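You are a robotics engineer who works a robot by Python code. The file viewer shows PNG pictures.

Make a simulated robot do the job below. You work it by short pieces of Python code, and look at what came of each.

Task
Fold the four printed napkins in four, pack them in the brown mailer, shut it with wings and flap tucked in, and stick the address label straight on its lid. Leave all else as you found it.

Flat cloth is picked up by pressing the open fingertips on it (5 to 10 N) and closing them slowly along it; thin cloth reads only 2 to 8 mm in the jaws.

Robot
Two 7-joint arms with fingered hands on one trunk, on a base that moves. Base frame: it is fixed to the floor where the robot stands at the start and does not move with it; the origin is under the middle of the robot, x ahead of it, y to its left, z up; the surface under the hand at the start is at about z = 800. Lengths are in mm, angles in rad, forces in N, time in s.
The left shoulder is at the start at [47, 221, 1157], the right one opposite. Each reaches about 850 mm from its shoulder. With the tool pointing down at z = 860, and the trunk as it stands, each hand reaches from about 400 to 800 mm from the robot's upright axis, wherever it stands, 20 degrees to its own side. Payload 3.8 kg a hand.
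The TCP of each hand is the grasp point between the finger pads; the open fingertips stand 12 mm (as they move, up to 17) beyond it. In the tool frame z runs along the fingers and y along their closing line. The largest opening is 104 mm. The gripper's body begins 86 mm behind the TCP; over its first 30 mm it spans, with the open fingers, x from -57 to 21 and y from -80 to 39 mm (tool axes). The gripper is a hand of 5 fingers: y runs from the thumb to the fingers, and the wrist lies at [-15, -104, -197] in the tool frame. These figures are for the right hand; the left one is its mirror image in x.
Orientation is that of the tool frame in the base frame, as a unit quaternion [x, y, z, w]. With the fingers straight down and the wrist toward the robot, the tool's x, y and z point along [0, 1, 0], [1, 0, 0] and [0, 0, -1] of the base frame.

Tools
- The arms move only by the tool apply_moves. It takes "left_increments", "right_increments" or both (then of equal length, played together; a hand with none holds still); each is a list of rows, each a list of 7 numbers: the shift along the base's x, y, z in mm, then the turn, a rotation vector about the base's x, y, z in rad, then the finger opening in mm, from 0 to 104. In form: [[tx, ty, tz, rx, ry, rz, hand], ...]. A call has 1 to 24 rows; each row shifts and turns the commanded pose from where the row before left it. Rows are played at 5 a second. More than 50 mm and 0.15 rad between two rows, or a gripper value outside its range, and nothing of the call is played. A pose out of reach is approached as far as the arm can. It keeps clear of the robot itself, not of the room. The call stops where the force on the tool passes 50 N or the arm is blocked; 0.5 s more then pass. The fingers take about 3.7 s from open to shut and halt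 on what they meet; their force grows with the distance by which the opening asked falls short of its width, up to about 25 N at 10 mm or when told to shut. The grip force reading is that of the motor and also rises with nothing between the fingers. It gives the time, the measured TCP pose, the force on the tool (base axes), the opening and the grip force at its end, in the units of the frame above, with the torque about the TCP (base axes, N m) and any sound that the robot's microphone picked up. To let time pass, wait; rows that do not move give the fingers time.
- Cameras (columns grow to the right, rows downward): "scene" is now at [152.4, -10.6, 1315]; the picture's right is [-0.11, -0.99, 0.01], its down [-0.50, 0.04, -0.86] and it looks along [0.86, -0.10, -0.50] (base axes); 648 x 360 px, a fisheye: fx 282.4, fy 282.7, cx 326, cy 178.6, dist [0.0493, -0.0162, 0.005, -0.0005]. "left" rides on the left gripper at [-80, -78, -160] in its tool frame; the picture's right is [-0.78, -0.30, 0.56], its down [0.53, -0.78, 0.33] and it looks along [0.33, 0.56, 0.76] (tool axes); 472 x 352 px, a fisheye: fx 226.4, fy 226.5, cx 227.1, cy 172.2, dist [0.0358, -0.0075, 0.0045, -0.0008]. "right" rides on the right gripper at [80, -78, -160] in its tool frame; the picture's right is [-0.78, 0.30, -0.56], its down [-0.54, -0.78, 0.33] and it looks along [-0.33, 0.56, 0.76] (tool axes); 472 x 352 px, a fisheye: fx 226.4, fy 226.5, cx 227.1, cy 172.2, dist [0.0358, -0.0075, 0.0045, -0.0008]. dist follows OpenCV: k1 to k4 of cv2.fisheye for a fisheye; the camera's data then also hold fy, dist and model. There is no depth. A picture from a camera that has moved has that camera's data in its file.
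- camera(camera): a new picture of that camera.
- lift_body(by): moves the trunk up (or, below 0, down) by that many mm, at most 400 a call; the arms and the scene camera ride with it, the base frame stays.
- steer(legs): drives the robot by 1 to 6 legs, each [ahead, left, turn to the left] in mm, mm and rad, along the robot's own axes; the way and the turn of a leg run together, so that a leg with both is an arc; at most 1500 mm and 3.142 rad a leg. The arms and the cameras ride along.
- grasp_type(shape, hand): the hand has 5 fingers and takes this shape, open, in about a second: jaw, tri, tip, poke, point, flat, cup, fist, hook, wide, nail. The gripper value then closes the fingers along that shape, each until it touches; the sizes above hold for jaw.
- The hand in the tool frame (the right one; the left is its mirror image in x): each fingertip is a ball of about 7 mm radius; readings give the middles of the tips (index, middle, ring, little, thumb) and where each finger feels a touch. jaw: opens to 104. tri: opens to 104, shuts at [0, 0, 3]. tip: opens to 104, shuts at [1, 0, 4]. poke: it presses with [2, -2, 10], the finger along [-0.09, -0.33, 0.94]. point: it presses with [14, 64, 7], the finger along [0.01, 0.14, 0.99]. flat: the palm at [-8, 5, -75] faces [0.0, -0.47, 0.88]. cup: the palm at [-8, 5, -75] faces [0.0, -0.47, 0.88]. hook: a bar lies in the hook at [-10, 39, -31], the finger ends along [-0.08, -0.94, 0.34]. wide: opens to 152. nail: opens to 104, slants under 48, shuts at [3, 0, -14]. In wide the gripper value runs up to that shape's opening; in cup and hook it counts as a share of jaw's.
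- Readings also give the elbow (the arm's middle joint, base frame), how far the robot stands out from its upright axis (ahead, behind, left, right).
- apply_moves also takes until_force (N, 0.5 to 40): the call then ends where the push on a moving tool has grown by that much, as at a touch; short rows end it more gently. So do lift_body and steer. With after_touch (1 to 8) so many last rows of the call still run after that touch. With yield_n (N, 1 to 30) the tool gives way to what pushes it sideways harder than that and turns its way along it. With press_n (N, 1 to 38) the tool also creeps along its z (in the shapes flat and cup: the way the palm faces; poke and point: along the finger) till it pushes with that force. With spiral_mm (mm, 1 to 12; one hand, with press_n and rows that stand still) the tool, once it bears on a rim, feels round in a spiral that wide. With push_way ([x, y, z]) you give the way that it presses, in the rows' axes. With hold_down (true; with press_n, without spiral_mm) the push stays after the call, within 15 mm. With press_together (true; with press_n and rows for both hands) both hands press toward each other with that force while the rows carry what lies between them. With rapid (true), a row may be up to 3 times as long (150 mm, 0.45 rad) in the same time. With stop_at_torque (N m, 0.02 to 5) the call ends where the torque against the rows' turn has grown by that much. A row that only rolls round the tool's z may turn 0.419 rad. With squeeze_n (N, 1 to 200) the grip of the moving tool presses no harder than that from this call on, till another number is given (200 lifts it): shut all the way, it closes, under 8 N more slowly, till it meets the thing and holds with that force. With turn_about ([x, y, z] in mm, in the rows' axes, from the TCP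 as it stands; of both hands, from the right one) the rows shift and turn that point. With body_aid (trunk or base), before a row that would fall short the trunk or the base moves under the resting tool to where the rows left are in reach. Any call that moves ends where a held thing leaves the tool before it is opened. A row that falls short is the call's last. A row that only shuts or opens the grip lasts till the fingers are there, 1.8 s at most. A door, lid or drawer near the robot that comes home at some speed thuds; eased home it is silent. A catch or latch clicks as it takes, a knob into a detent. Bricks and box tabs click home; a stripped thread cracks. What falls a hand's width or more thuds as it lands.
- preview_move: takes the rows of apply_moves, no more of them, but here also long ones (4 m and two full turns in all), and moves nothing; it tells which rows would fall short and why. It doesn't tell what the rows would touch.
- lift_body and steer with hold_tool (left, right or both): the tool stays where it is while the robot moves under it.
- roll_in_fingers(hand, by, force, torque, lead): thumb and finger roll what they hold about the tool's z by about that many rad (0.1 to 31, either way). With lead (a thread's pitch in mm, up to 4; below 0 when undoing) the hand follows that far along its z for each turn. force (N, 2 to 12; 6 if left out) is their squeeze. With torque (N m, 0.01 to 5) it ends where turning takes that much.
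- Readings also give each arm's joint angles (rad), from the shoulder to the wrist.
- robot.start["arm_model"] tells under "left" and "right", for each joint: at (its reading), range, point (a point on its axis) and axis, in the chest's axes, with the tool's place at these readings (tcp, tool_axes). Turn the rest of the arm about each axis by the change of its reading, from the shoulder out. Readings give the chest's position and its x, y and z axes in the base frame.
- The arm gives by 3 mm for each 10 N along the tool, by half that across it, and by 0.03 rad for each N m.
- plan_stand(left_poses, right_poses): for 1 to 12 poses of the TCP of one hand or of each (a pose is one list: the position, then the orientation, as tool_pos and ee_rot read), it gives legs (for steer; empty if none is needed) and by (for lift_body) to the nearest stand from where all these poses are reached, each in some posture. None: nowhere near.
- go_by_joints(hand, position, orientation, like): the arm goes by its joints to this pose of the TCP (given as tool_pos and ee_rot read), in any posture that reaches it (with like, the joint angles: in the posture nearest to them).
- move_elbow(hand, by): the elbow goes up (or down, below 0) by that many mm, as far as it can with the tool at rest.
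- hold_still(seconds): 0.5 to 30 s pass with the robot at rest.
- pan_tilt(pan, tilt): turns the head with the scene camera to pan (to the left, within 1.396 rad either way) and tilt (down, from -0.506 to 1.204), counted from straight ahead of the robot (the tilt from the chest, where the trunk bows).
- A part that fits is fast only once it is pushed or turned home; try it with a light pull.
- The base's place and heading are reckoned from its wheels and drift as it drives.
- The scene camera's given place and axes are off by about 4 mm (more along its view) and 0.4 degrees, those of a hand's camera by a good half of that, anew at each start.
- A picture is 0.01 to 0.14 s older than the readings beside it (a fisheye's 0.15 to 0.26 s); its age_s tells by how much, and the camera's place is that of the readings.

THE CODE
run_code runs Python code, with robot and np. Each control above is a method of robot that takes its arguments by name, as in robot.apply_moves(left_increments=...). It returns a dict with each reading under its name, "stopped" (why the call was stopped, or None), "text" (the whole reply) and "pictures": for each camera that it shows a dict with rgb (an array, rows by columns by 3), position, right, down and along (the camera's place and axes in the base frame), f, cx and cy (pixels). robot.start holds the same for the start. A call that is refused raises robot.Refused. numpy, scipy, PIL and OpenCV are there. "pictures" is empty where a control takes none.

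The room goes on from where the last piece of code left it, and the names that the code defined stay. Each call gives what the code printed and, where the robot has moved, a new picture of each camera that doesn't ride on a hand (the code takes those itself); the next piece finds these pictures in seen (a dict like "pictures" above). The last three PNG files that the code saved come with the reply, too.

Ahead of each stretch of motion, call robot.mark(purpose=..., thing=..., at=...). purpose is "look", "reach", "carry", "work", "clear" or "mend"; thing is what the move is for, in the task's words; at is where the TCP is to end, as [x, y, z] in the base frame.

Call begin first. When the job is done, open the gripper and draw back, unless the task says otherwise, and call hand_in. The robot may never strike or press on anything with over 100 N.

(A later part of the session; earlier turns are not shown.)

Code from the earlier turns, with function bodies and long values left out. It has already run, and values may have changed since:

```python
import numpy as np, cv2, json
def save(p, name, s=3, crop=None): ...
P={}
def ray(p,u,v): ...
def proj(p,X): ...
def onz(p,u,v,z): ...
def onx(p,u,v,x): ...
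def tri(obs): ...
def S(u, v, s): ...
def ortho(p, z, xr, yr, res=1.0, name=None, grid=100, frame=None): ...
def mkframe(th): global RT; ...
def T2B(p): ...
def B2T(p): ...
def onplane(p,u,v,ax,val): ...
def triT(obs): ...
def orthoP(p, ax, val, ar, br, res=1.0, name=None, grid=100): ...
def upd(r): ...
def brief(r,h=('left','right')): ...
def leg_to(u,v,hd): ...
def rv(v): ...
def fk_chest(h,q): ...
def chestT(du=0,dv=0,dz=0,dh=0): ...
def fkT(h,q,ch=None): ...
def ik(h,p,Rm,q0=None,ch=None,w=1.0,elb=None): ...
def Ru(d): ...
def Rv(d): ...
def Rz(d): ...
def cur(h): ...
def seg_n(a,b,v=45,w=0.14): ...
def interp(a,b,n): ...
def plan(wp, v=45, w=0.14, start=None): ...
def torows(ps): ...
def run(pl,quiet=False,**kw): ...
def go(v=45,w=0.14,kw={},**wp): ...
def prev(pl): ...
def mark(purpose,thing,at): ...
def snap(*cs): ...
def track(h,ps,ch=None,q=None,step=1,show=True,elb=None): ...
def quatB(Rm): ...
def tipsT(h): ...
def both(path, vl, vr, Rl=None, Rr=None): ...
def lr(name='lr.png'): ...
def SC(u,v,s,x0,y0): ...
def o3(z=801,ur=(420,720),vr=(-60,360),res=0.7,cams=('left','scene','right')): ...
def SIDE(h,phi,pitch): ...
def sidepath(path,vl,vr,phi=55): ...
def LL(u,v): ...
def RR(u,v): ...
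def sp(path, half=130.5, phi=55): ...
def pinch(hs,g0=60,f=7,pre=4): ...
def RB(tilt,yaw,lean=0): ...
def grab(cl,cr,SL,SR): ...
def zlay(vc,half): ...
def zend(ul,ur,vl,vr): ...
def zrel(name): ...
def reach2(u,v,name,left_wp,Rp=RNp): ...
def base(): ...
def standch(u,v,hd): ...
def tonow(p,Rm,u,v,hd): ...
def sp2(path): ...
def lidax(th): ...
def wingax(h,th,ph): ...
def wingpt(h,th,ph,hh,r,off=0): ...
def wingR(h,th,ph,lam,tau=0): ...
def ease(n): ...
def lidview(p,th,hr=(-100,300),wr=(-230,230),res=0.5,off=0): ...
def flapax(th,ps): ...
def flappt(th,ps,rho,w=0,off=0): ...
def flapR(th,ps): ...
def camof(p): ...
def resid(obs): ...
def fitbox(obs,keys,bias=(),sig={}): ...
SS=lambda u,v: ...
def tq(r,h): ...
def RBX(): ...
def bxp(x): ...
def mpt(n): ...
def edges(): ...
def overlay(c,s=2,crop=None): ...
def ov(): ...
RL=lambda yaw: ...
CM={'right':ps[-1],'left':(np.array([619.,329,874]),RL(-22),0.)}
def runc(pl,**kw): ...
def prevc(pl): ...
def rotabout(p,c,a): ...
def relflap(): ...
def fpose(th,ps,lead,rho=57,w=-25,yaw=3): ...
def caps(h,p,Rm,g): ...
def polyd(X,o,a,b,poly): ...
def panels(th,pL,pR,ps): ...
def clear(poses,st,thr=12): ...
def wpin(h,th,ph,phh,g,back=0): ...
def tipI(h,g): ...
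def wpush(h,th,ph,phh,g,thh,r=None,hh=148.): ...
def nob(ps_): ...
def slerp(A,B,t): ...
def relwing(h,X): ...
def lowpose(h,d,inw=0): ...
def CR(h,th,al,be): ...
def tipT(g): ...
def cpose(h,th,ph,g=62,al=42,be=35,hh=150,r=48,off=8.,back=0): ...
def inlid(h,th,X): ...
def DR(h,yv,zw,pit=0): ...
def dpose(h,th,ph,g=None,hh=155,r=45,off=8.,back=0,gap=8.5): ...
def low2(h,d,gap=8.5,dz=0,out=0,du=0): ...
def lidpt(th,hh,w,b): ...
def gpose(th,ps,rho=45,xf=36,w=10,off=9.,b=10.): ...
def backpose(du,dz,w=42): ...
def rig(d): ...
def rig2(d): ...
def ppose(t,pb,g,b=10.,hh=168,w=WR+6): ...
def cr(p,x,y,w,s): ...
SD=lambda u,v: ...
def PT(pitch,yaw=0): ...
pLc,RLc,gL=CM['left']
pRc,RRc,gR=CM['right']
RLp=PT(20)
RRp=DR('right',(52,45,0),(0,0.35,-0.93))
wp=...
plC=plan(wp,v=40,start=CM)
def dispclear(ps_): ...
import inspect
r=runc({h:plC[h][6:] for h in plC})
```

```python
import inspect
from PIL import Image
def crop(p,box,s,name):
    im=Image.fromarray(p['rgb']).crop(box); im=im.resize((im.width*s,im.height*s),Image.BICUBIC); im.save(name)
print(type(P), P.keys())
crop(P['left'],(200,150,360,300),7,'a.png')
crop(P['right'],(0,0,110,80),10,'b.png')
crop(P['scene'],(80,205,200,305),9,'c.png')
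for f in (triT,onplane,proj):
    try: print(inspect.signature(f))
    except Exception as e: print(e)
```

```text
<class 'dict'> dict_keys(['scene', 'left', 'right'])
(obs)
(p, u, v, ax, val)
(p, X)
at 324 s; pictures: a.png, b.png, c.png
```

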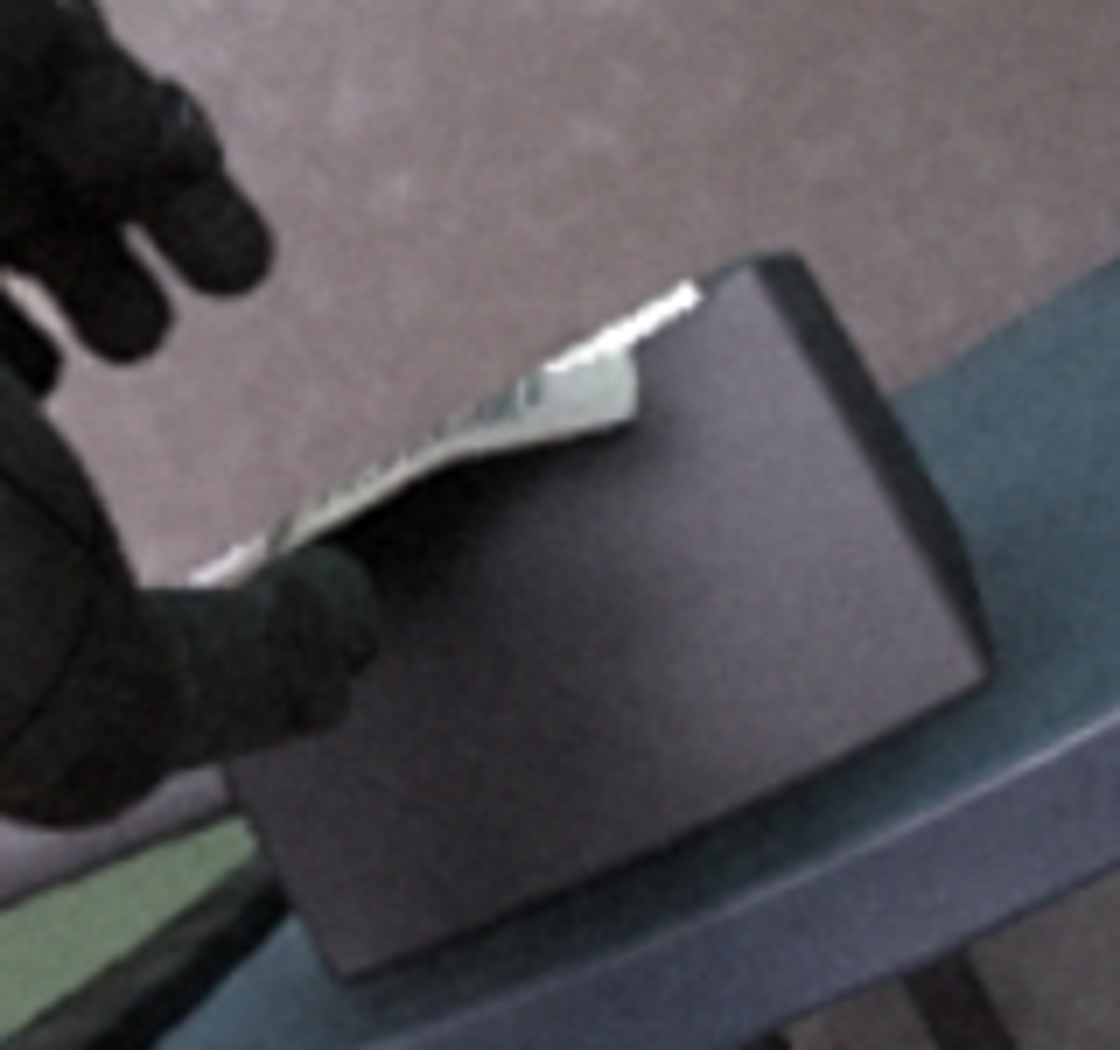

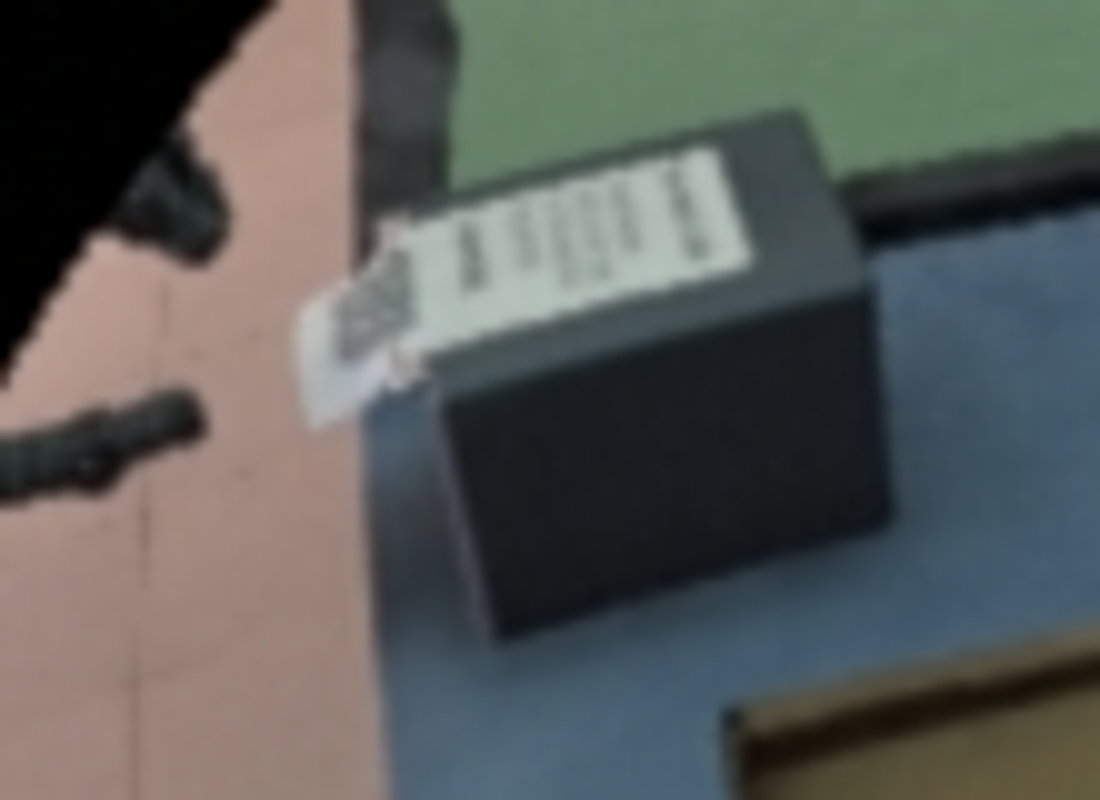

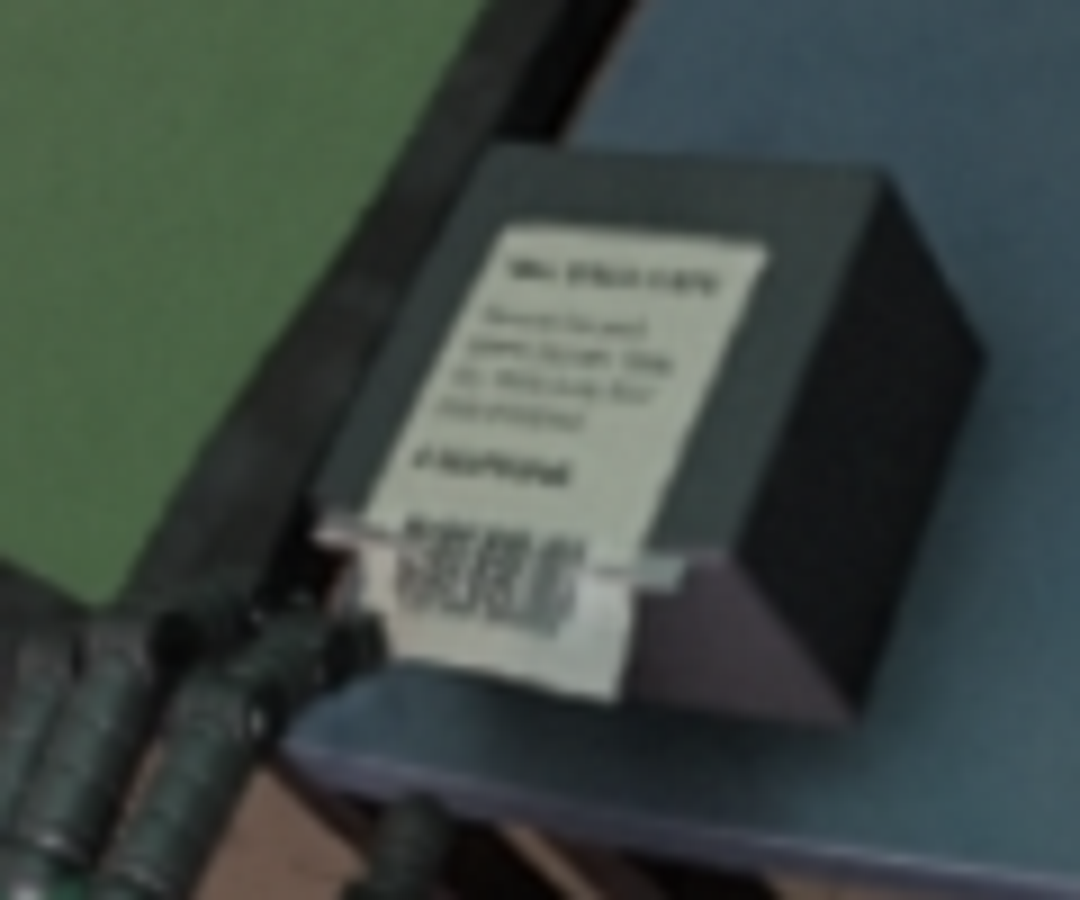

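```python
print(LL(100,100)[1:], SS(100,100)[1:])
A=lambda u,v:(P['left'],200+u/7-0.5,150+v/7-0.5)
B=lambda u,v:(P['right'],u/10-0.5,v/10-0.5)
C=lambda u,v:(P['scene'],80+u/9-0.5,205+v/9-0.5)
F={'lab_fr':(A(635,420),B(315,432),C(615,702)),
'bar_r':(A(697,290),B(402,375),C(682,578)),
'top_fr':(A(752,265),B(445,402),C(735,555)),
'bot_fr':(A(982,678),B(497,643),C(858,722)),
'top_br':(A(797,253),B(872,285),C(882,170)),
'bot_br':(A(995,645),B(892,522),C(988,358))}
for k,o in F.items():
    print(k,'L+S',triT([o[0],o[2]]),'R+S',triT([o[1],o[2]]),'L+R',triT([o[0],o[1]]))
print('lab_bl',triT([B(718,148),C(510,225)]),'lab_br',triT([B(752,265),C(768,245)]))
print('lab_fl',triT([B(300,308),C(390,660)]))
print('bot_fl',onplane(*A(345,978),2,803),'bot_fr',onplane(*A(982,678),2,803))
print(tipsT('left'))
print('idx',triT([A(225,245),B(195,235)]),'thumb',triT([A(325,610),B(180,415),C(420,825)]))
print('cam left T',B2T(P['left']['position']))
```

```text
(49.75, 49.75) (224.625, 24.625)
lab_fr L+S (array([398.3, 526.7, 863.2]), array([0.5, 0.5])) R+S (array([397. , 526.4, 862.6]), array([1.7, 1.7])) L+R (array([395.8, 525.5, 862.4]), array([0.7, 0.7]))
bar_r L+S (array([423.3, 513.4, 874.9]), array([0.6, 0.6])) R+S (array([420.8, 511.3, 877.3]), array([1.2, 1.2])) L+R (array([419.9, 512.8, 874.9]), array([0.5, 0.5]))
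top_fr L+S (array([431.2, 504.5, 873.6]), array([0.1, 0.1])) R+S (array([430.2, 504.3, 871.4]), array([2.1, 2.1])) L+R (array([428.7, 503.5, 872. ]), array([1.8, 1.8]))
bot_fr L+S (array([431.5, 506.2, 800.6]), array([1.3, 1.3])) R+S (array([429.2, 505.2, 801.8]), array([2.3, 2.3])) L+R (array([427.6, 504.6, 800.6]), array([0.3, 0.3]))
top_br L+S (array([535.3, 504.7, 874.7]), array([2., 2.])) R+S (array([534.3, 506.4, 872.4]), array([3., 3.])) L+R (array([531.8, 502.5, 872.8]), array([0.8, 0.8]))
bot_br L+S (array([550. , 514.1, 777.4]), array([6.7, 6.7])) R+S (array([533.2, 504.3, 803.6]), array([1.7, 1.7])) L+R (array([532.3, 512.2, 786.2]), array([9.4, 9.4]))
lab_bl (array([508.9, 601.8, 875.1]), array([2.4, 2.4])) lab_br (array([508. , 525.5, 875.6]), array([2.9, 2.9]))
lab_fl (array([395. , 583. , 869.4]), array([1.4, 1.4]))
bot_fl [417.6 617.6 803. ] bot_fr [419.9 504.1 803. ]
[[371.6 558.8 905.7]
 [372.2 575.9 905.8]
 [368.5 592.4 908.2]
 [357.  607.1 912.1]
 [354.  564.5 859.4]]
idx (array([375.5, 556.9, 908.6]), array([1.3, 1.3])) thumb (array([361.7, 563.6, 861.5]), array([0.4, 2.2, 2. ]))
cam left T [182.7 484.7 866.9]
at 324 s; pictures: none, as the robot has not moved
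```

```python
from PIL import ImageDraw
def crop2(p,box,s,name,pts=(),lines=()):
    im=Image.fromarray(p['rgb']).crop(box); im=im.resize((im.width*s,im.height*s),Image.BICUBIC)
    d=ImageDraw.Draw(im)
    for X in pts:
        q=np.ravel(proj(p,np.array(X,float))); x=(q[0]-box[0]+.5)*s; y=(q[1]-box[1]+.5)*s
        d.ellipse([x-3,y-3,x+3,y+3],outline=(255,0,0),fill=(255,255,0))
    im.save(name)
print(proj(P['left'],np.array([395.8,525.5,862.4])), A(635,420)[1:])
for uv in [(635,420),(450,462),(330,525),(245,575)]:
    print(uv,onplane(*A(*uv),0,394))
for uv in [(697,290),(190,582)]: print('bar',onplane(*A(*uv),0,420))
for uv in [(752,265),(982,678),(345,978)]: print('face',onplane(*A(*uv),0,428))
crop2(P['left'],(200,150,360,300),7,'a.png',pts=tipsT('left'))
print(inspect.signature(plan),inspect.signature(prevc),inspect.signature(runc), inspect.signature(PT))
print(CM['left'][0],CM['left'][1])
```

```text
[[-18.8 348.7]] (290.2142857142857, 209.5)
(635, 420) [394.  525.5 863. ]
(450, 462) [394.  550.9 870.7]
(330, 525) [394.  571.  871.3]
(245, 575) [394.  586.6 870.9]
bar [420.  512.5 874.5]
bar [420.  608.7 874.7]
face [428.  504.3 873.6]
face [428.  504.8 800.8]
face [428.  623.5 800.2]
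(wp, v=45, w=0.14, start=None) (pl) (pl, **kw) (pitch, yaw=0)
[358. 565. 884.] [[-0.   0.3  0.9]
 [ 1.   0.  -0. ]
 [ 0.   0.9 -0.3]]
at 324 s; pictures: a.png
```

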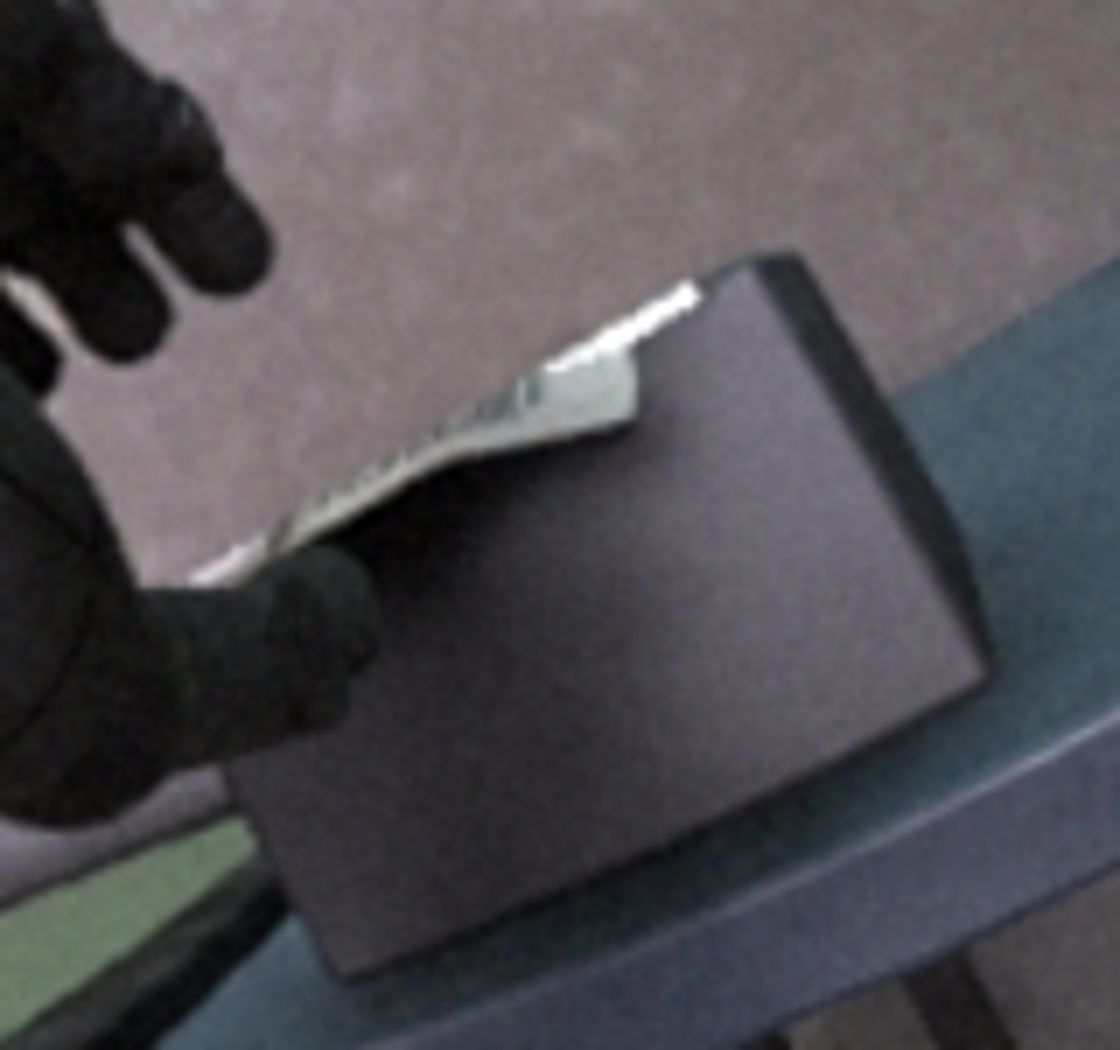

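```python
def crop2(p,box,s,name,pts=(),lines=()):
    im=Image.fromarray(p['rgb']).crop(box); im=im.resize((im.width*s,im.height*s),Image.BICUBIC)
    d=ImageDraw.Draw(im)
    for X in pts:
        q=np.ravel(proj(p,T2B(np.array(X,float)))); x=(q[0]-box[0]+.5)*s; y=(q[1]-box[1]+.5)*s
        d.ellipse([x-3,y-3,x+3,y+3],outline=(255,0,0),fill=(255,255,0))
    im.save(name)
crop2(P['left'],(180,150,340,300),7,'a.png',pts=tipsT('left'))
a=lambda *x:np.array(x,float)
app=[(a(364,564.5,879),PT(19),33),(a(373,564,874.5),PT(17.5),32),(a(384,564,872.5),PT(16),30),(a(394,564,872),PT(15),28),(a(401,564,872),PT(15),27),(a(405,564,872),PT(15),26)]
peel=[(a(405,564,878),PT(15),0),(a(407,564,888),PT(15),0),(a(411,564,900),PT(15),0),(a(417,564,914),PT(15),0),(a(424,564,928),PT(15),0),(a(432,564,942),PT(15),0),(a(441,564,956),PT(15),0),(a(450,564,970),PT(15),0),(a(459,564,984),PT(15),0),(a(468,564,998),PT(15),0),(a(476,564,1008),PT(15),0)]
r=prevc({'left':app+peel}); print(r if not isinstance(r,dict) else r['text'][:800])
```

```text
17 rows: every row is in reach
left fingertips at the last pose, as now bent (base frame): [[657.0, 343.0, 1030.0], [663.0, 359.0, 1030.0], [665.0, 375.0, 1032.0], [661.0, 394.0, 1036.0], [646.0, 353.0, 983.0]]
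every row is in reach
left fingertips at the last pose, as now bent (base frame): [[657.0, 343.0, 1030.0], [663.0, 359.0, 1030.0], [665.0, 375.0, 1032.0], [661.0, 394.0, 1036.0], [646.0, 353.0, 983.0]]
at 324 s; pictures: scene, a.png
```

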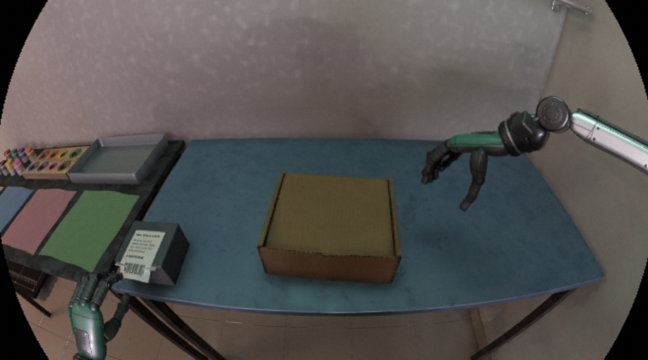

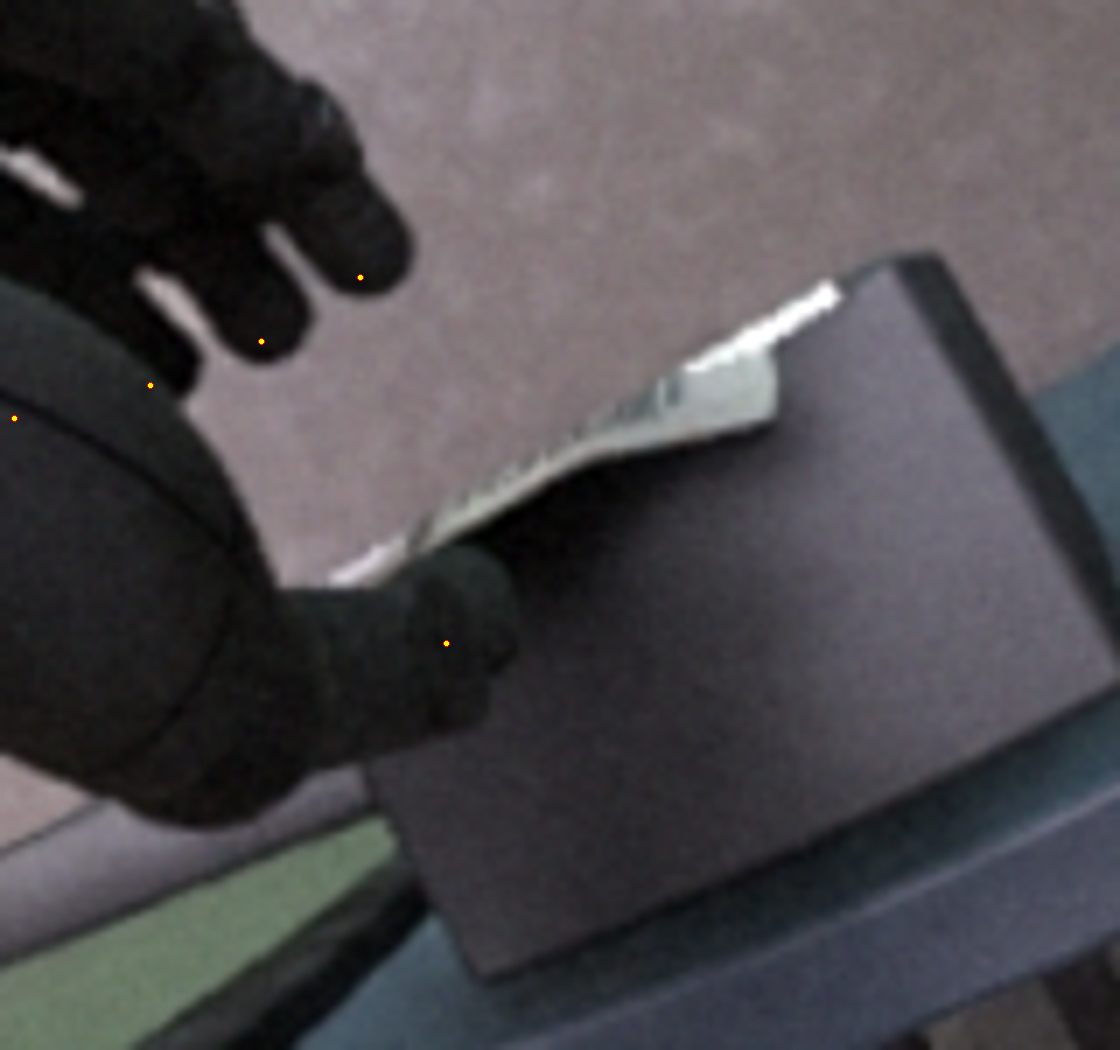

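```python
app=[(a(363,565,878),PT(19),33),(a(372,565.3,872.5),PT(17.5),32),(a(383,565.5,870),PT(16),30),(a(392,565.5,869.5),PT(15),28),(a(398,565.5,869.5),PT(15),27),(a(401.5,565.5,869.5),PT(15),26)]
mark('reach','address label',(402,565.5,869.5))
r=runc({'left':app})
snap()
crop2(P['left'],(180,130,380,310),6,'a.png',pts=tipsT('left'))
crop2(P['right'],(0,0,110,80),10,'b.png',pts=tipsT('left'))
crop2(P['scene'],(80,205,200,305),9,'c.png',pts=tipsT('left'))
print(tipsT('left'))
```

```text
t=325.5 stopped=None
 left T[403.4 564.9 869.7] F[ 0.1 -0.7 -1.6] w=26.0 gf=0.0 elbowT[ 109.8  709.4 1115. ]
[[413.2 559.5 888.1]
 [412.4 576.1 887.6]
 [409.7 592.5 890. ]
 [397.9 608.1 894.6]
 [400.8 564.7 848. ]]
at 325 s; pictures: scene, a.png, b.png, c.png
```

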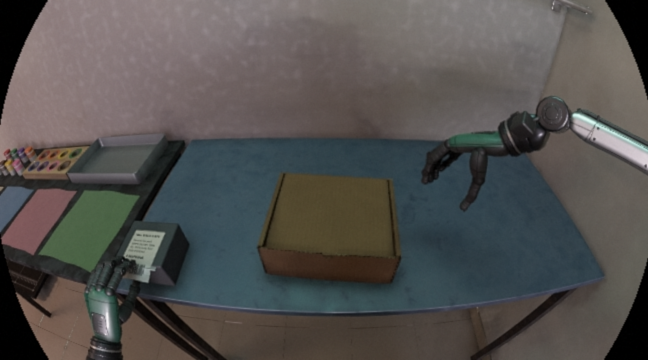

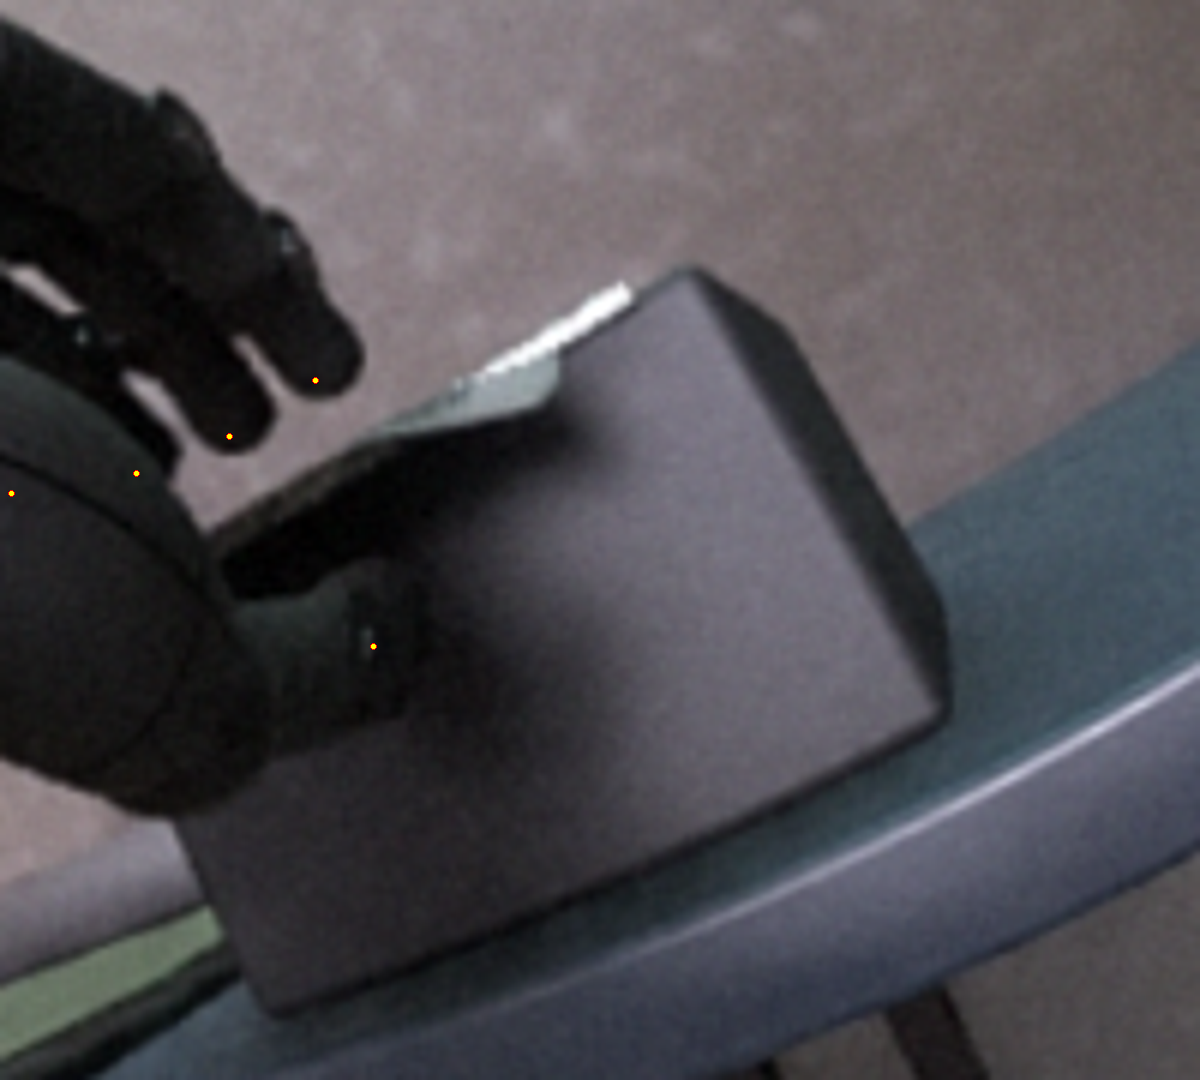

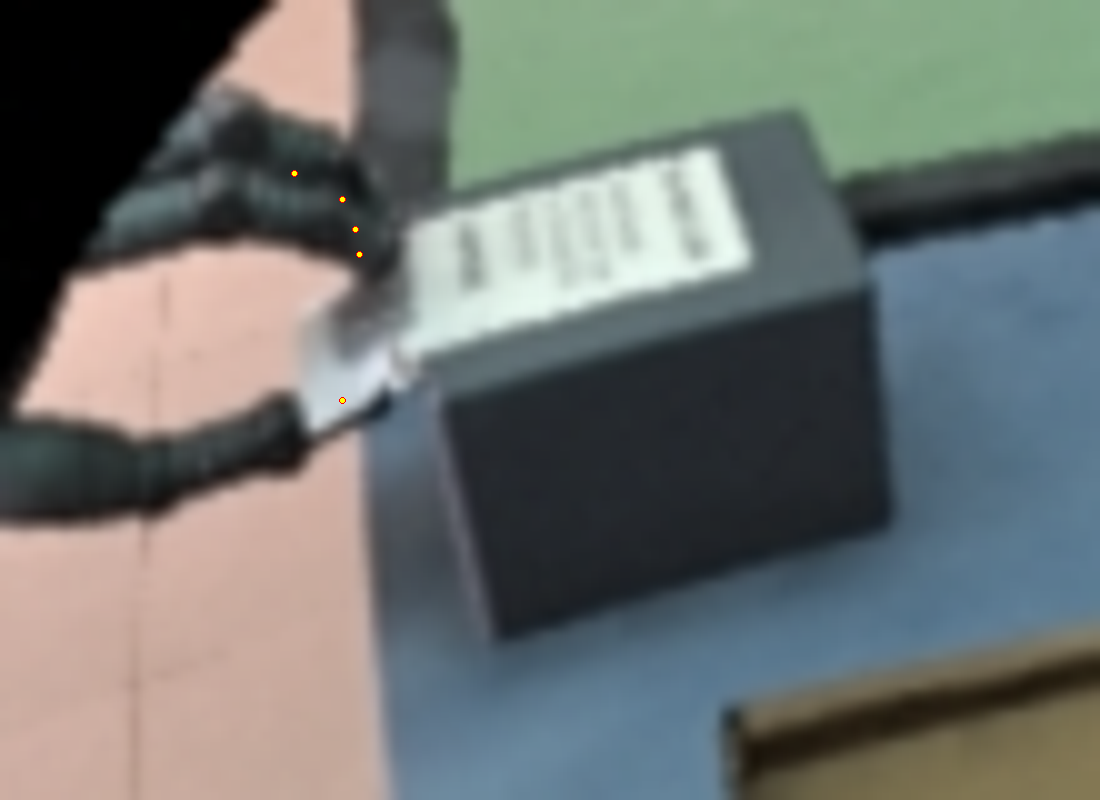

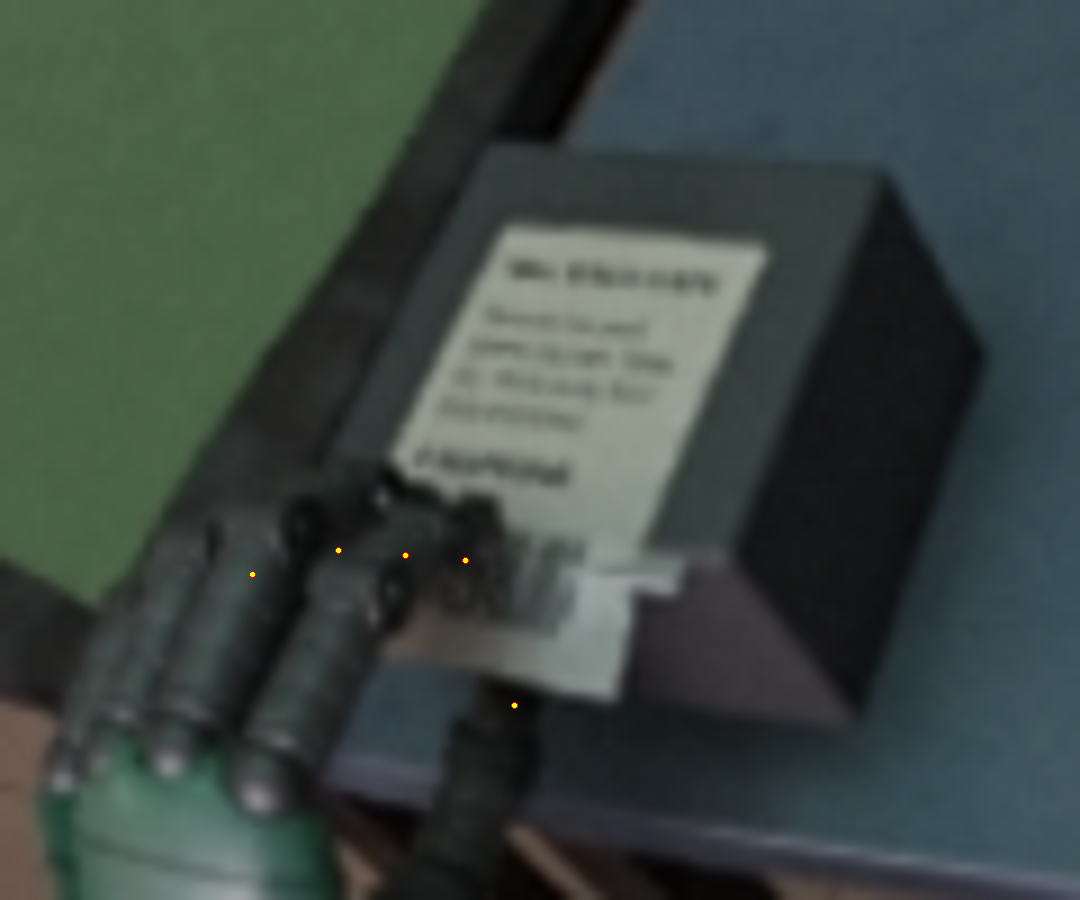

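```python
p0=CM['left'][0].copy()
r=runc({'left':[(p0,PT(15),14),(p0,PT(15),0),(p0,PT(15),0)]},squeeze_n=12)
print([l for l in r['text'].split('\n') if l.startswith('left') or 'sound' in l or 'touch' in l])
snap()
crop2(P['left'],(180,130,380,310),6,'a.png',pts=tipsT('left'))
crop2(P['right'],(0,0,110,80),10,'b.png',pts=tipsT('left'))
crop2(P['scene'],(80,205,200,305),9,'c.png',pts=tipsT('left'))
print(tipsT('left'))
```

```text
t=328.0 stopped=None
 left T[402.8 565.2 870.7] F[ 0.3 -0.7  2.8] w=3.4 gf=12.3 elbowT[ 109.8  709.4 1115. ]
['left_tool_pos: [580.6, 380.3, 870.7]', 'left_ee_rot: [0.656, 0.446, 0.344, 0.502]', 'left_force: [0.0, -0.7, 2.8]', 'left_mean force: [-0.38, -0.65, 0.35]', 'left_wrist_torque: [-0.05, -0.27, 0.18]', 'left_gripper_width: 3.4', 'left_gripper_force: 12.3', 'left_shape: jaw', 'left_fingertips: [[-5.8, 9.8, 2.8], [11.3, 9.7, 4.3], [27.2, 7.8, 0.8], [42.2, 7.6, -12.4], [-1.2, -1.5, 0.9]]', 'left_touch: [[-7.3, 5.1, 2.8], [12.1, 5.2, 2.6], [28.1, 4.7, 7.1], -, [-0.4, 3.5, 1.5]]', 'left_joint angles: [0.904, 1.518, -2.08, 2.016, -1.609, -1.689, 2.646]', 'left_elbow: [360.0, 621.0, 1115.0]', "left joints allow a turn about the tool's z of: [2.793, -0.524]"]
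[[408.  559.4 879.4]
 [409.5 576.5 879. ]
 [405.6 592.4 878.1]
 [392.9 607.4 881.4]
 [403.3 564.  869. ]]
at 328 s; pictures: scene, a.png, b.png, c.png
```

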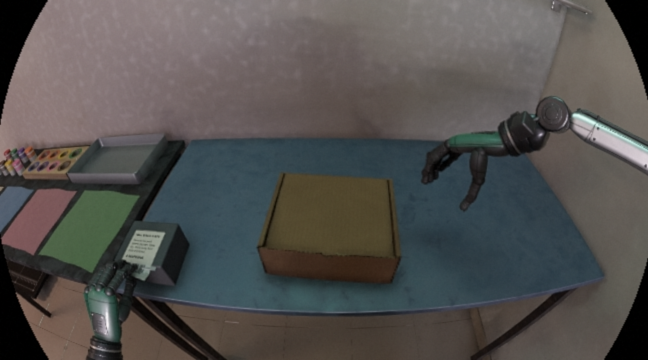

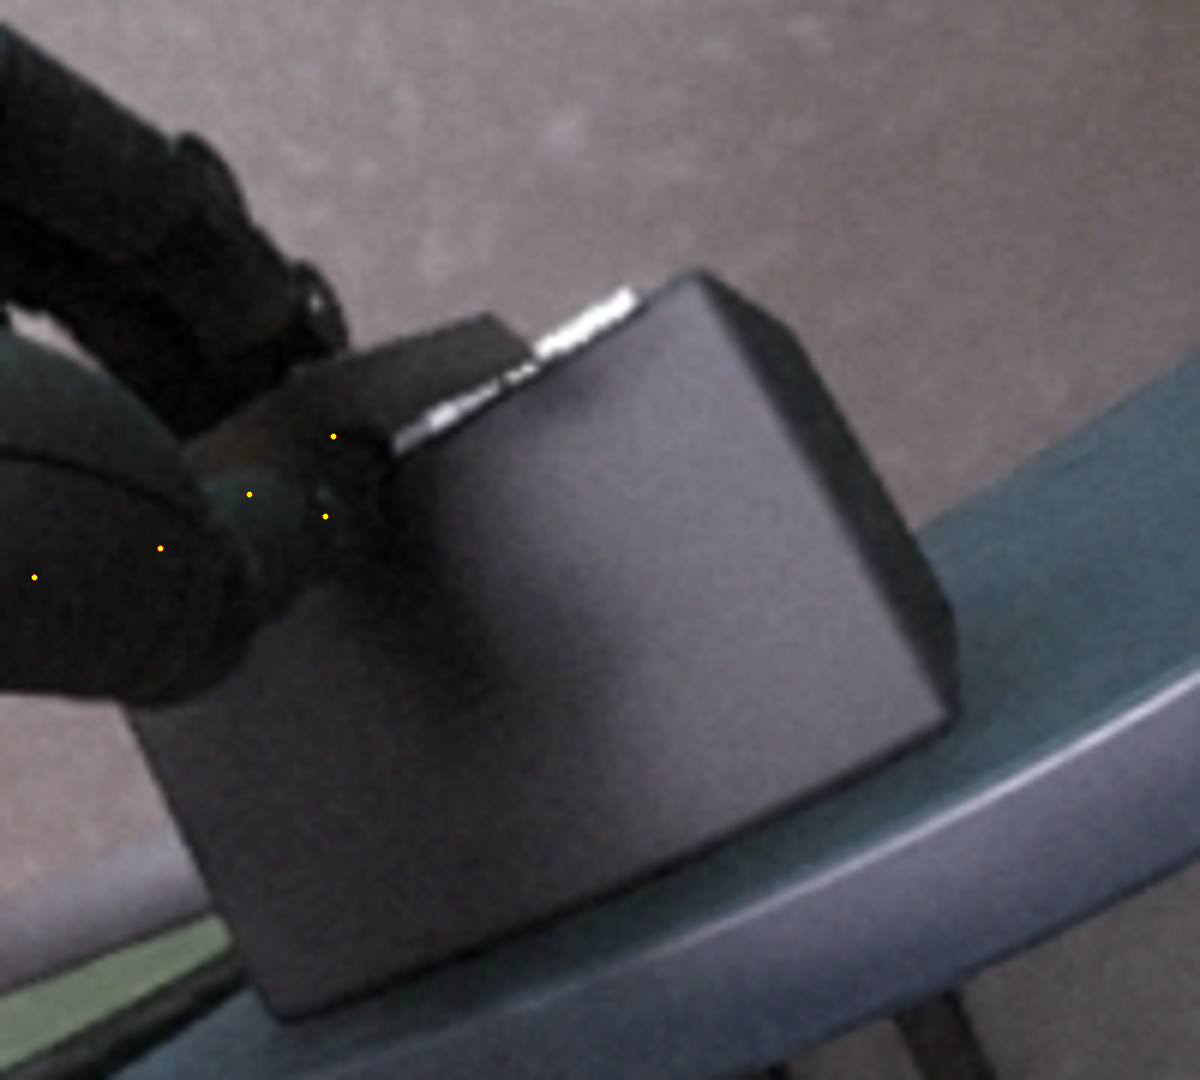

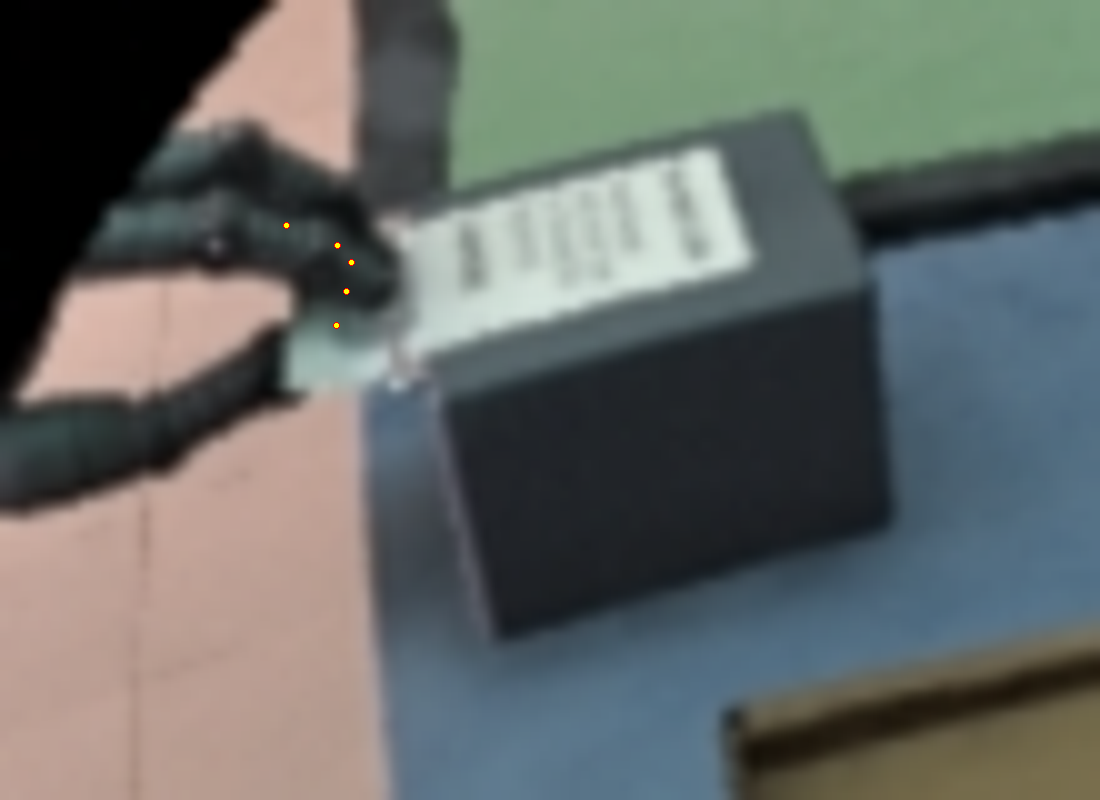

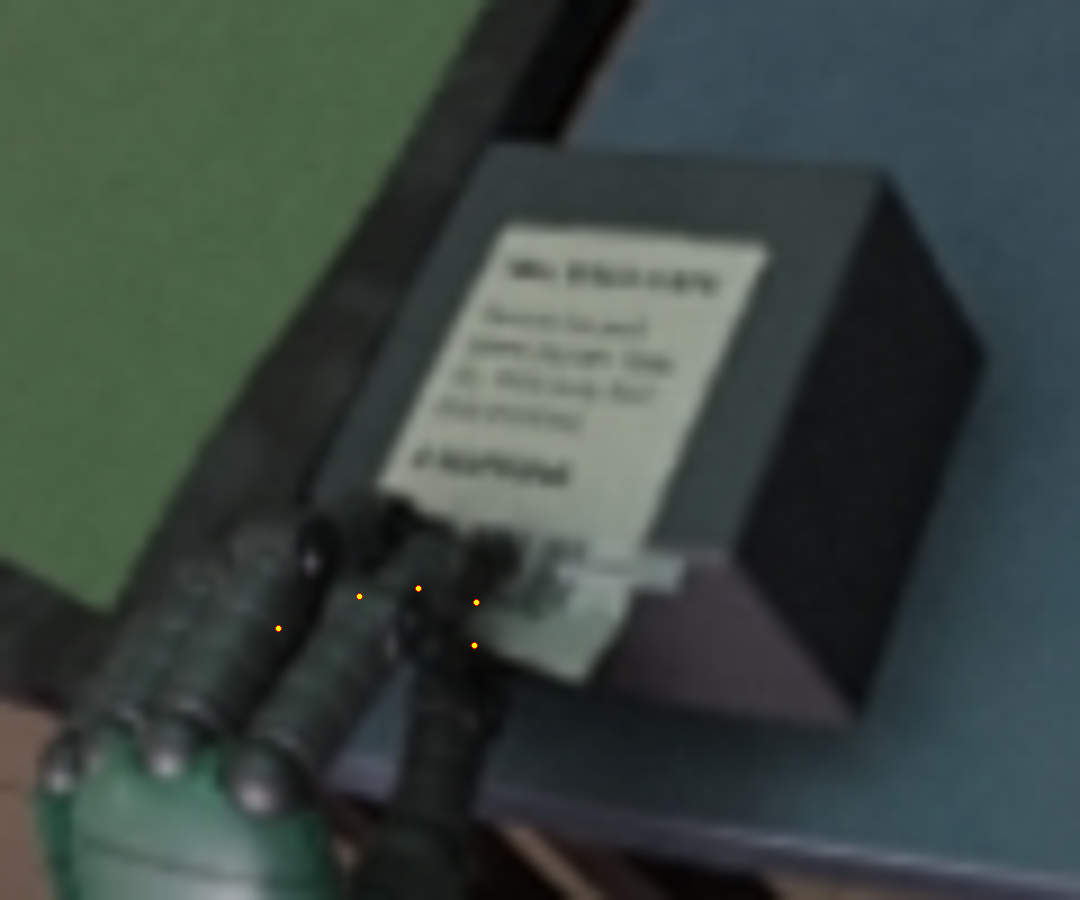

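```python
pts=[(404,875),(409,884),(415,894),(421,904),(427,914),(433,924),(439,934),(445,945),(451,956),(457,967),(463,978),(469,989),(475,1000)]
peel=[(a(u,565.5,z),PT(15+min(i,5)),0) for i,(u,z) in enumerate(pts)]
print(prevc({'left':peel}))
mark('work','address label',(475,565.5,1000))
r=runc({'left':peel[:7]},until_force=10)
print([l for l in r['text'].split('\n') if l.startswith('left_t') or l.startswith('left_f') or 'sound' in l])
snap()
crop2(P['left'],(180,130,380,330),6,'a.png',pts=tipsT('left'))
crop2(P['right'],(0,0,110,80),10,'b.png',pts=tipsT('left'))
crop2(P['scene'],(80,185,200,305),9,'c.png',pts=tipsT('left'))
```

```text
13 rows: every row is in reach
left fingertips at the last pose, as now bent (base frame): [[653.0, 346.0, 1008.0], [660.0, 361.0, 1008.0], [662.0, 378.0, 1006.0], [656.0, 396.0, 1011.0], [650.0, 352.0, 999.0]]
{'stopped': None, 'text': 'every row is in reach\nleft fingertips at the last pose, as now bent (base frame): [[653.0, 346.0, 1008.0], [660.0, 361.0, 1008.0], [662.0, 378.0, 1006.0], [656.0, 396.0, 1011.0], [650.0, 352.0, 999.0]]', 'every row is in reach': '', 'left fingertips at the last pose, as now bent (base frame)': [[653.0, 346.0, 1008.0], [660.0, 361.0, 1008.0], [662.0, 378.0, 1006.0], [656.0, 396.0, 1011.0], [650.0, 352.0, 999.0]], 'pictures': {}}
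t=331.9 stopped=stopped in row 7 (left hand): the force on the tool changed by as much as was asked; the commanded pose now lies on the row's line, as far along as the tool got
 left T[439.5 567.1 932.6] F[-2.   1.7 -6.8] w=1.6 gf=12.4 elbowT[  64.2  710.7 1164.2]
['left_tool_pos: [615.5, 368.7, 932.6]', 'left_force: [-1.3, 2.3, -6.8]', 'left_fingertips: [[-5.1, 5.7, 2.0], [11.4, 5.4, 2.6], [27.7, 3.8, 0.1], [43.3, 6.0, -11.9], [1.3, -6.3, 2.8]]', 'left_touch: [[-4.5, 0.0, 2.2], [11.6, -1.3, 1.5], -, -, [5.0, -6.1, 9.5]]']
at 332 s; pictures: scene, a.png, b.png, c.png
```

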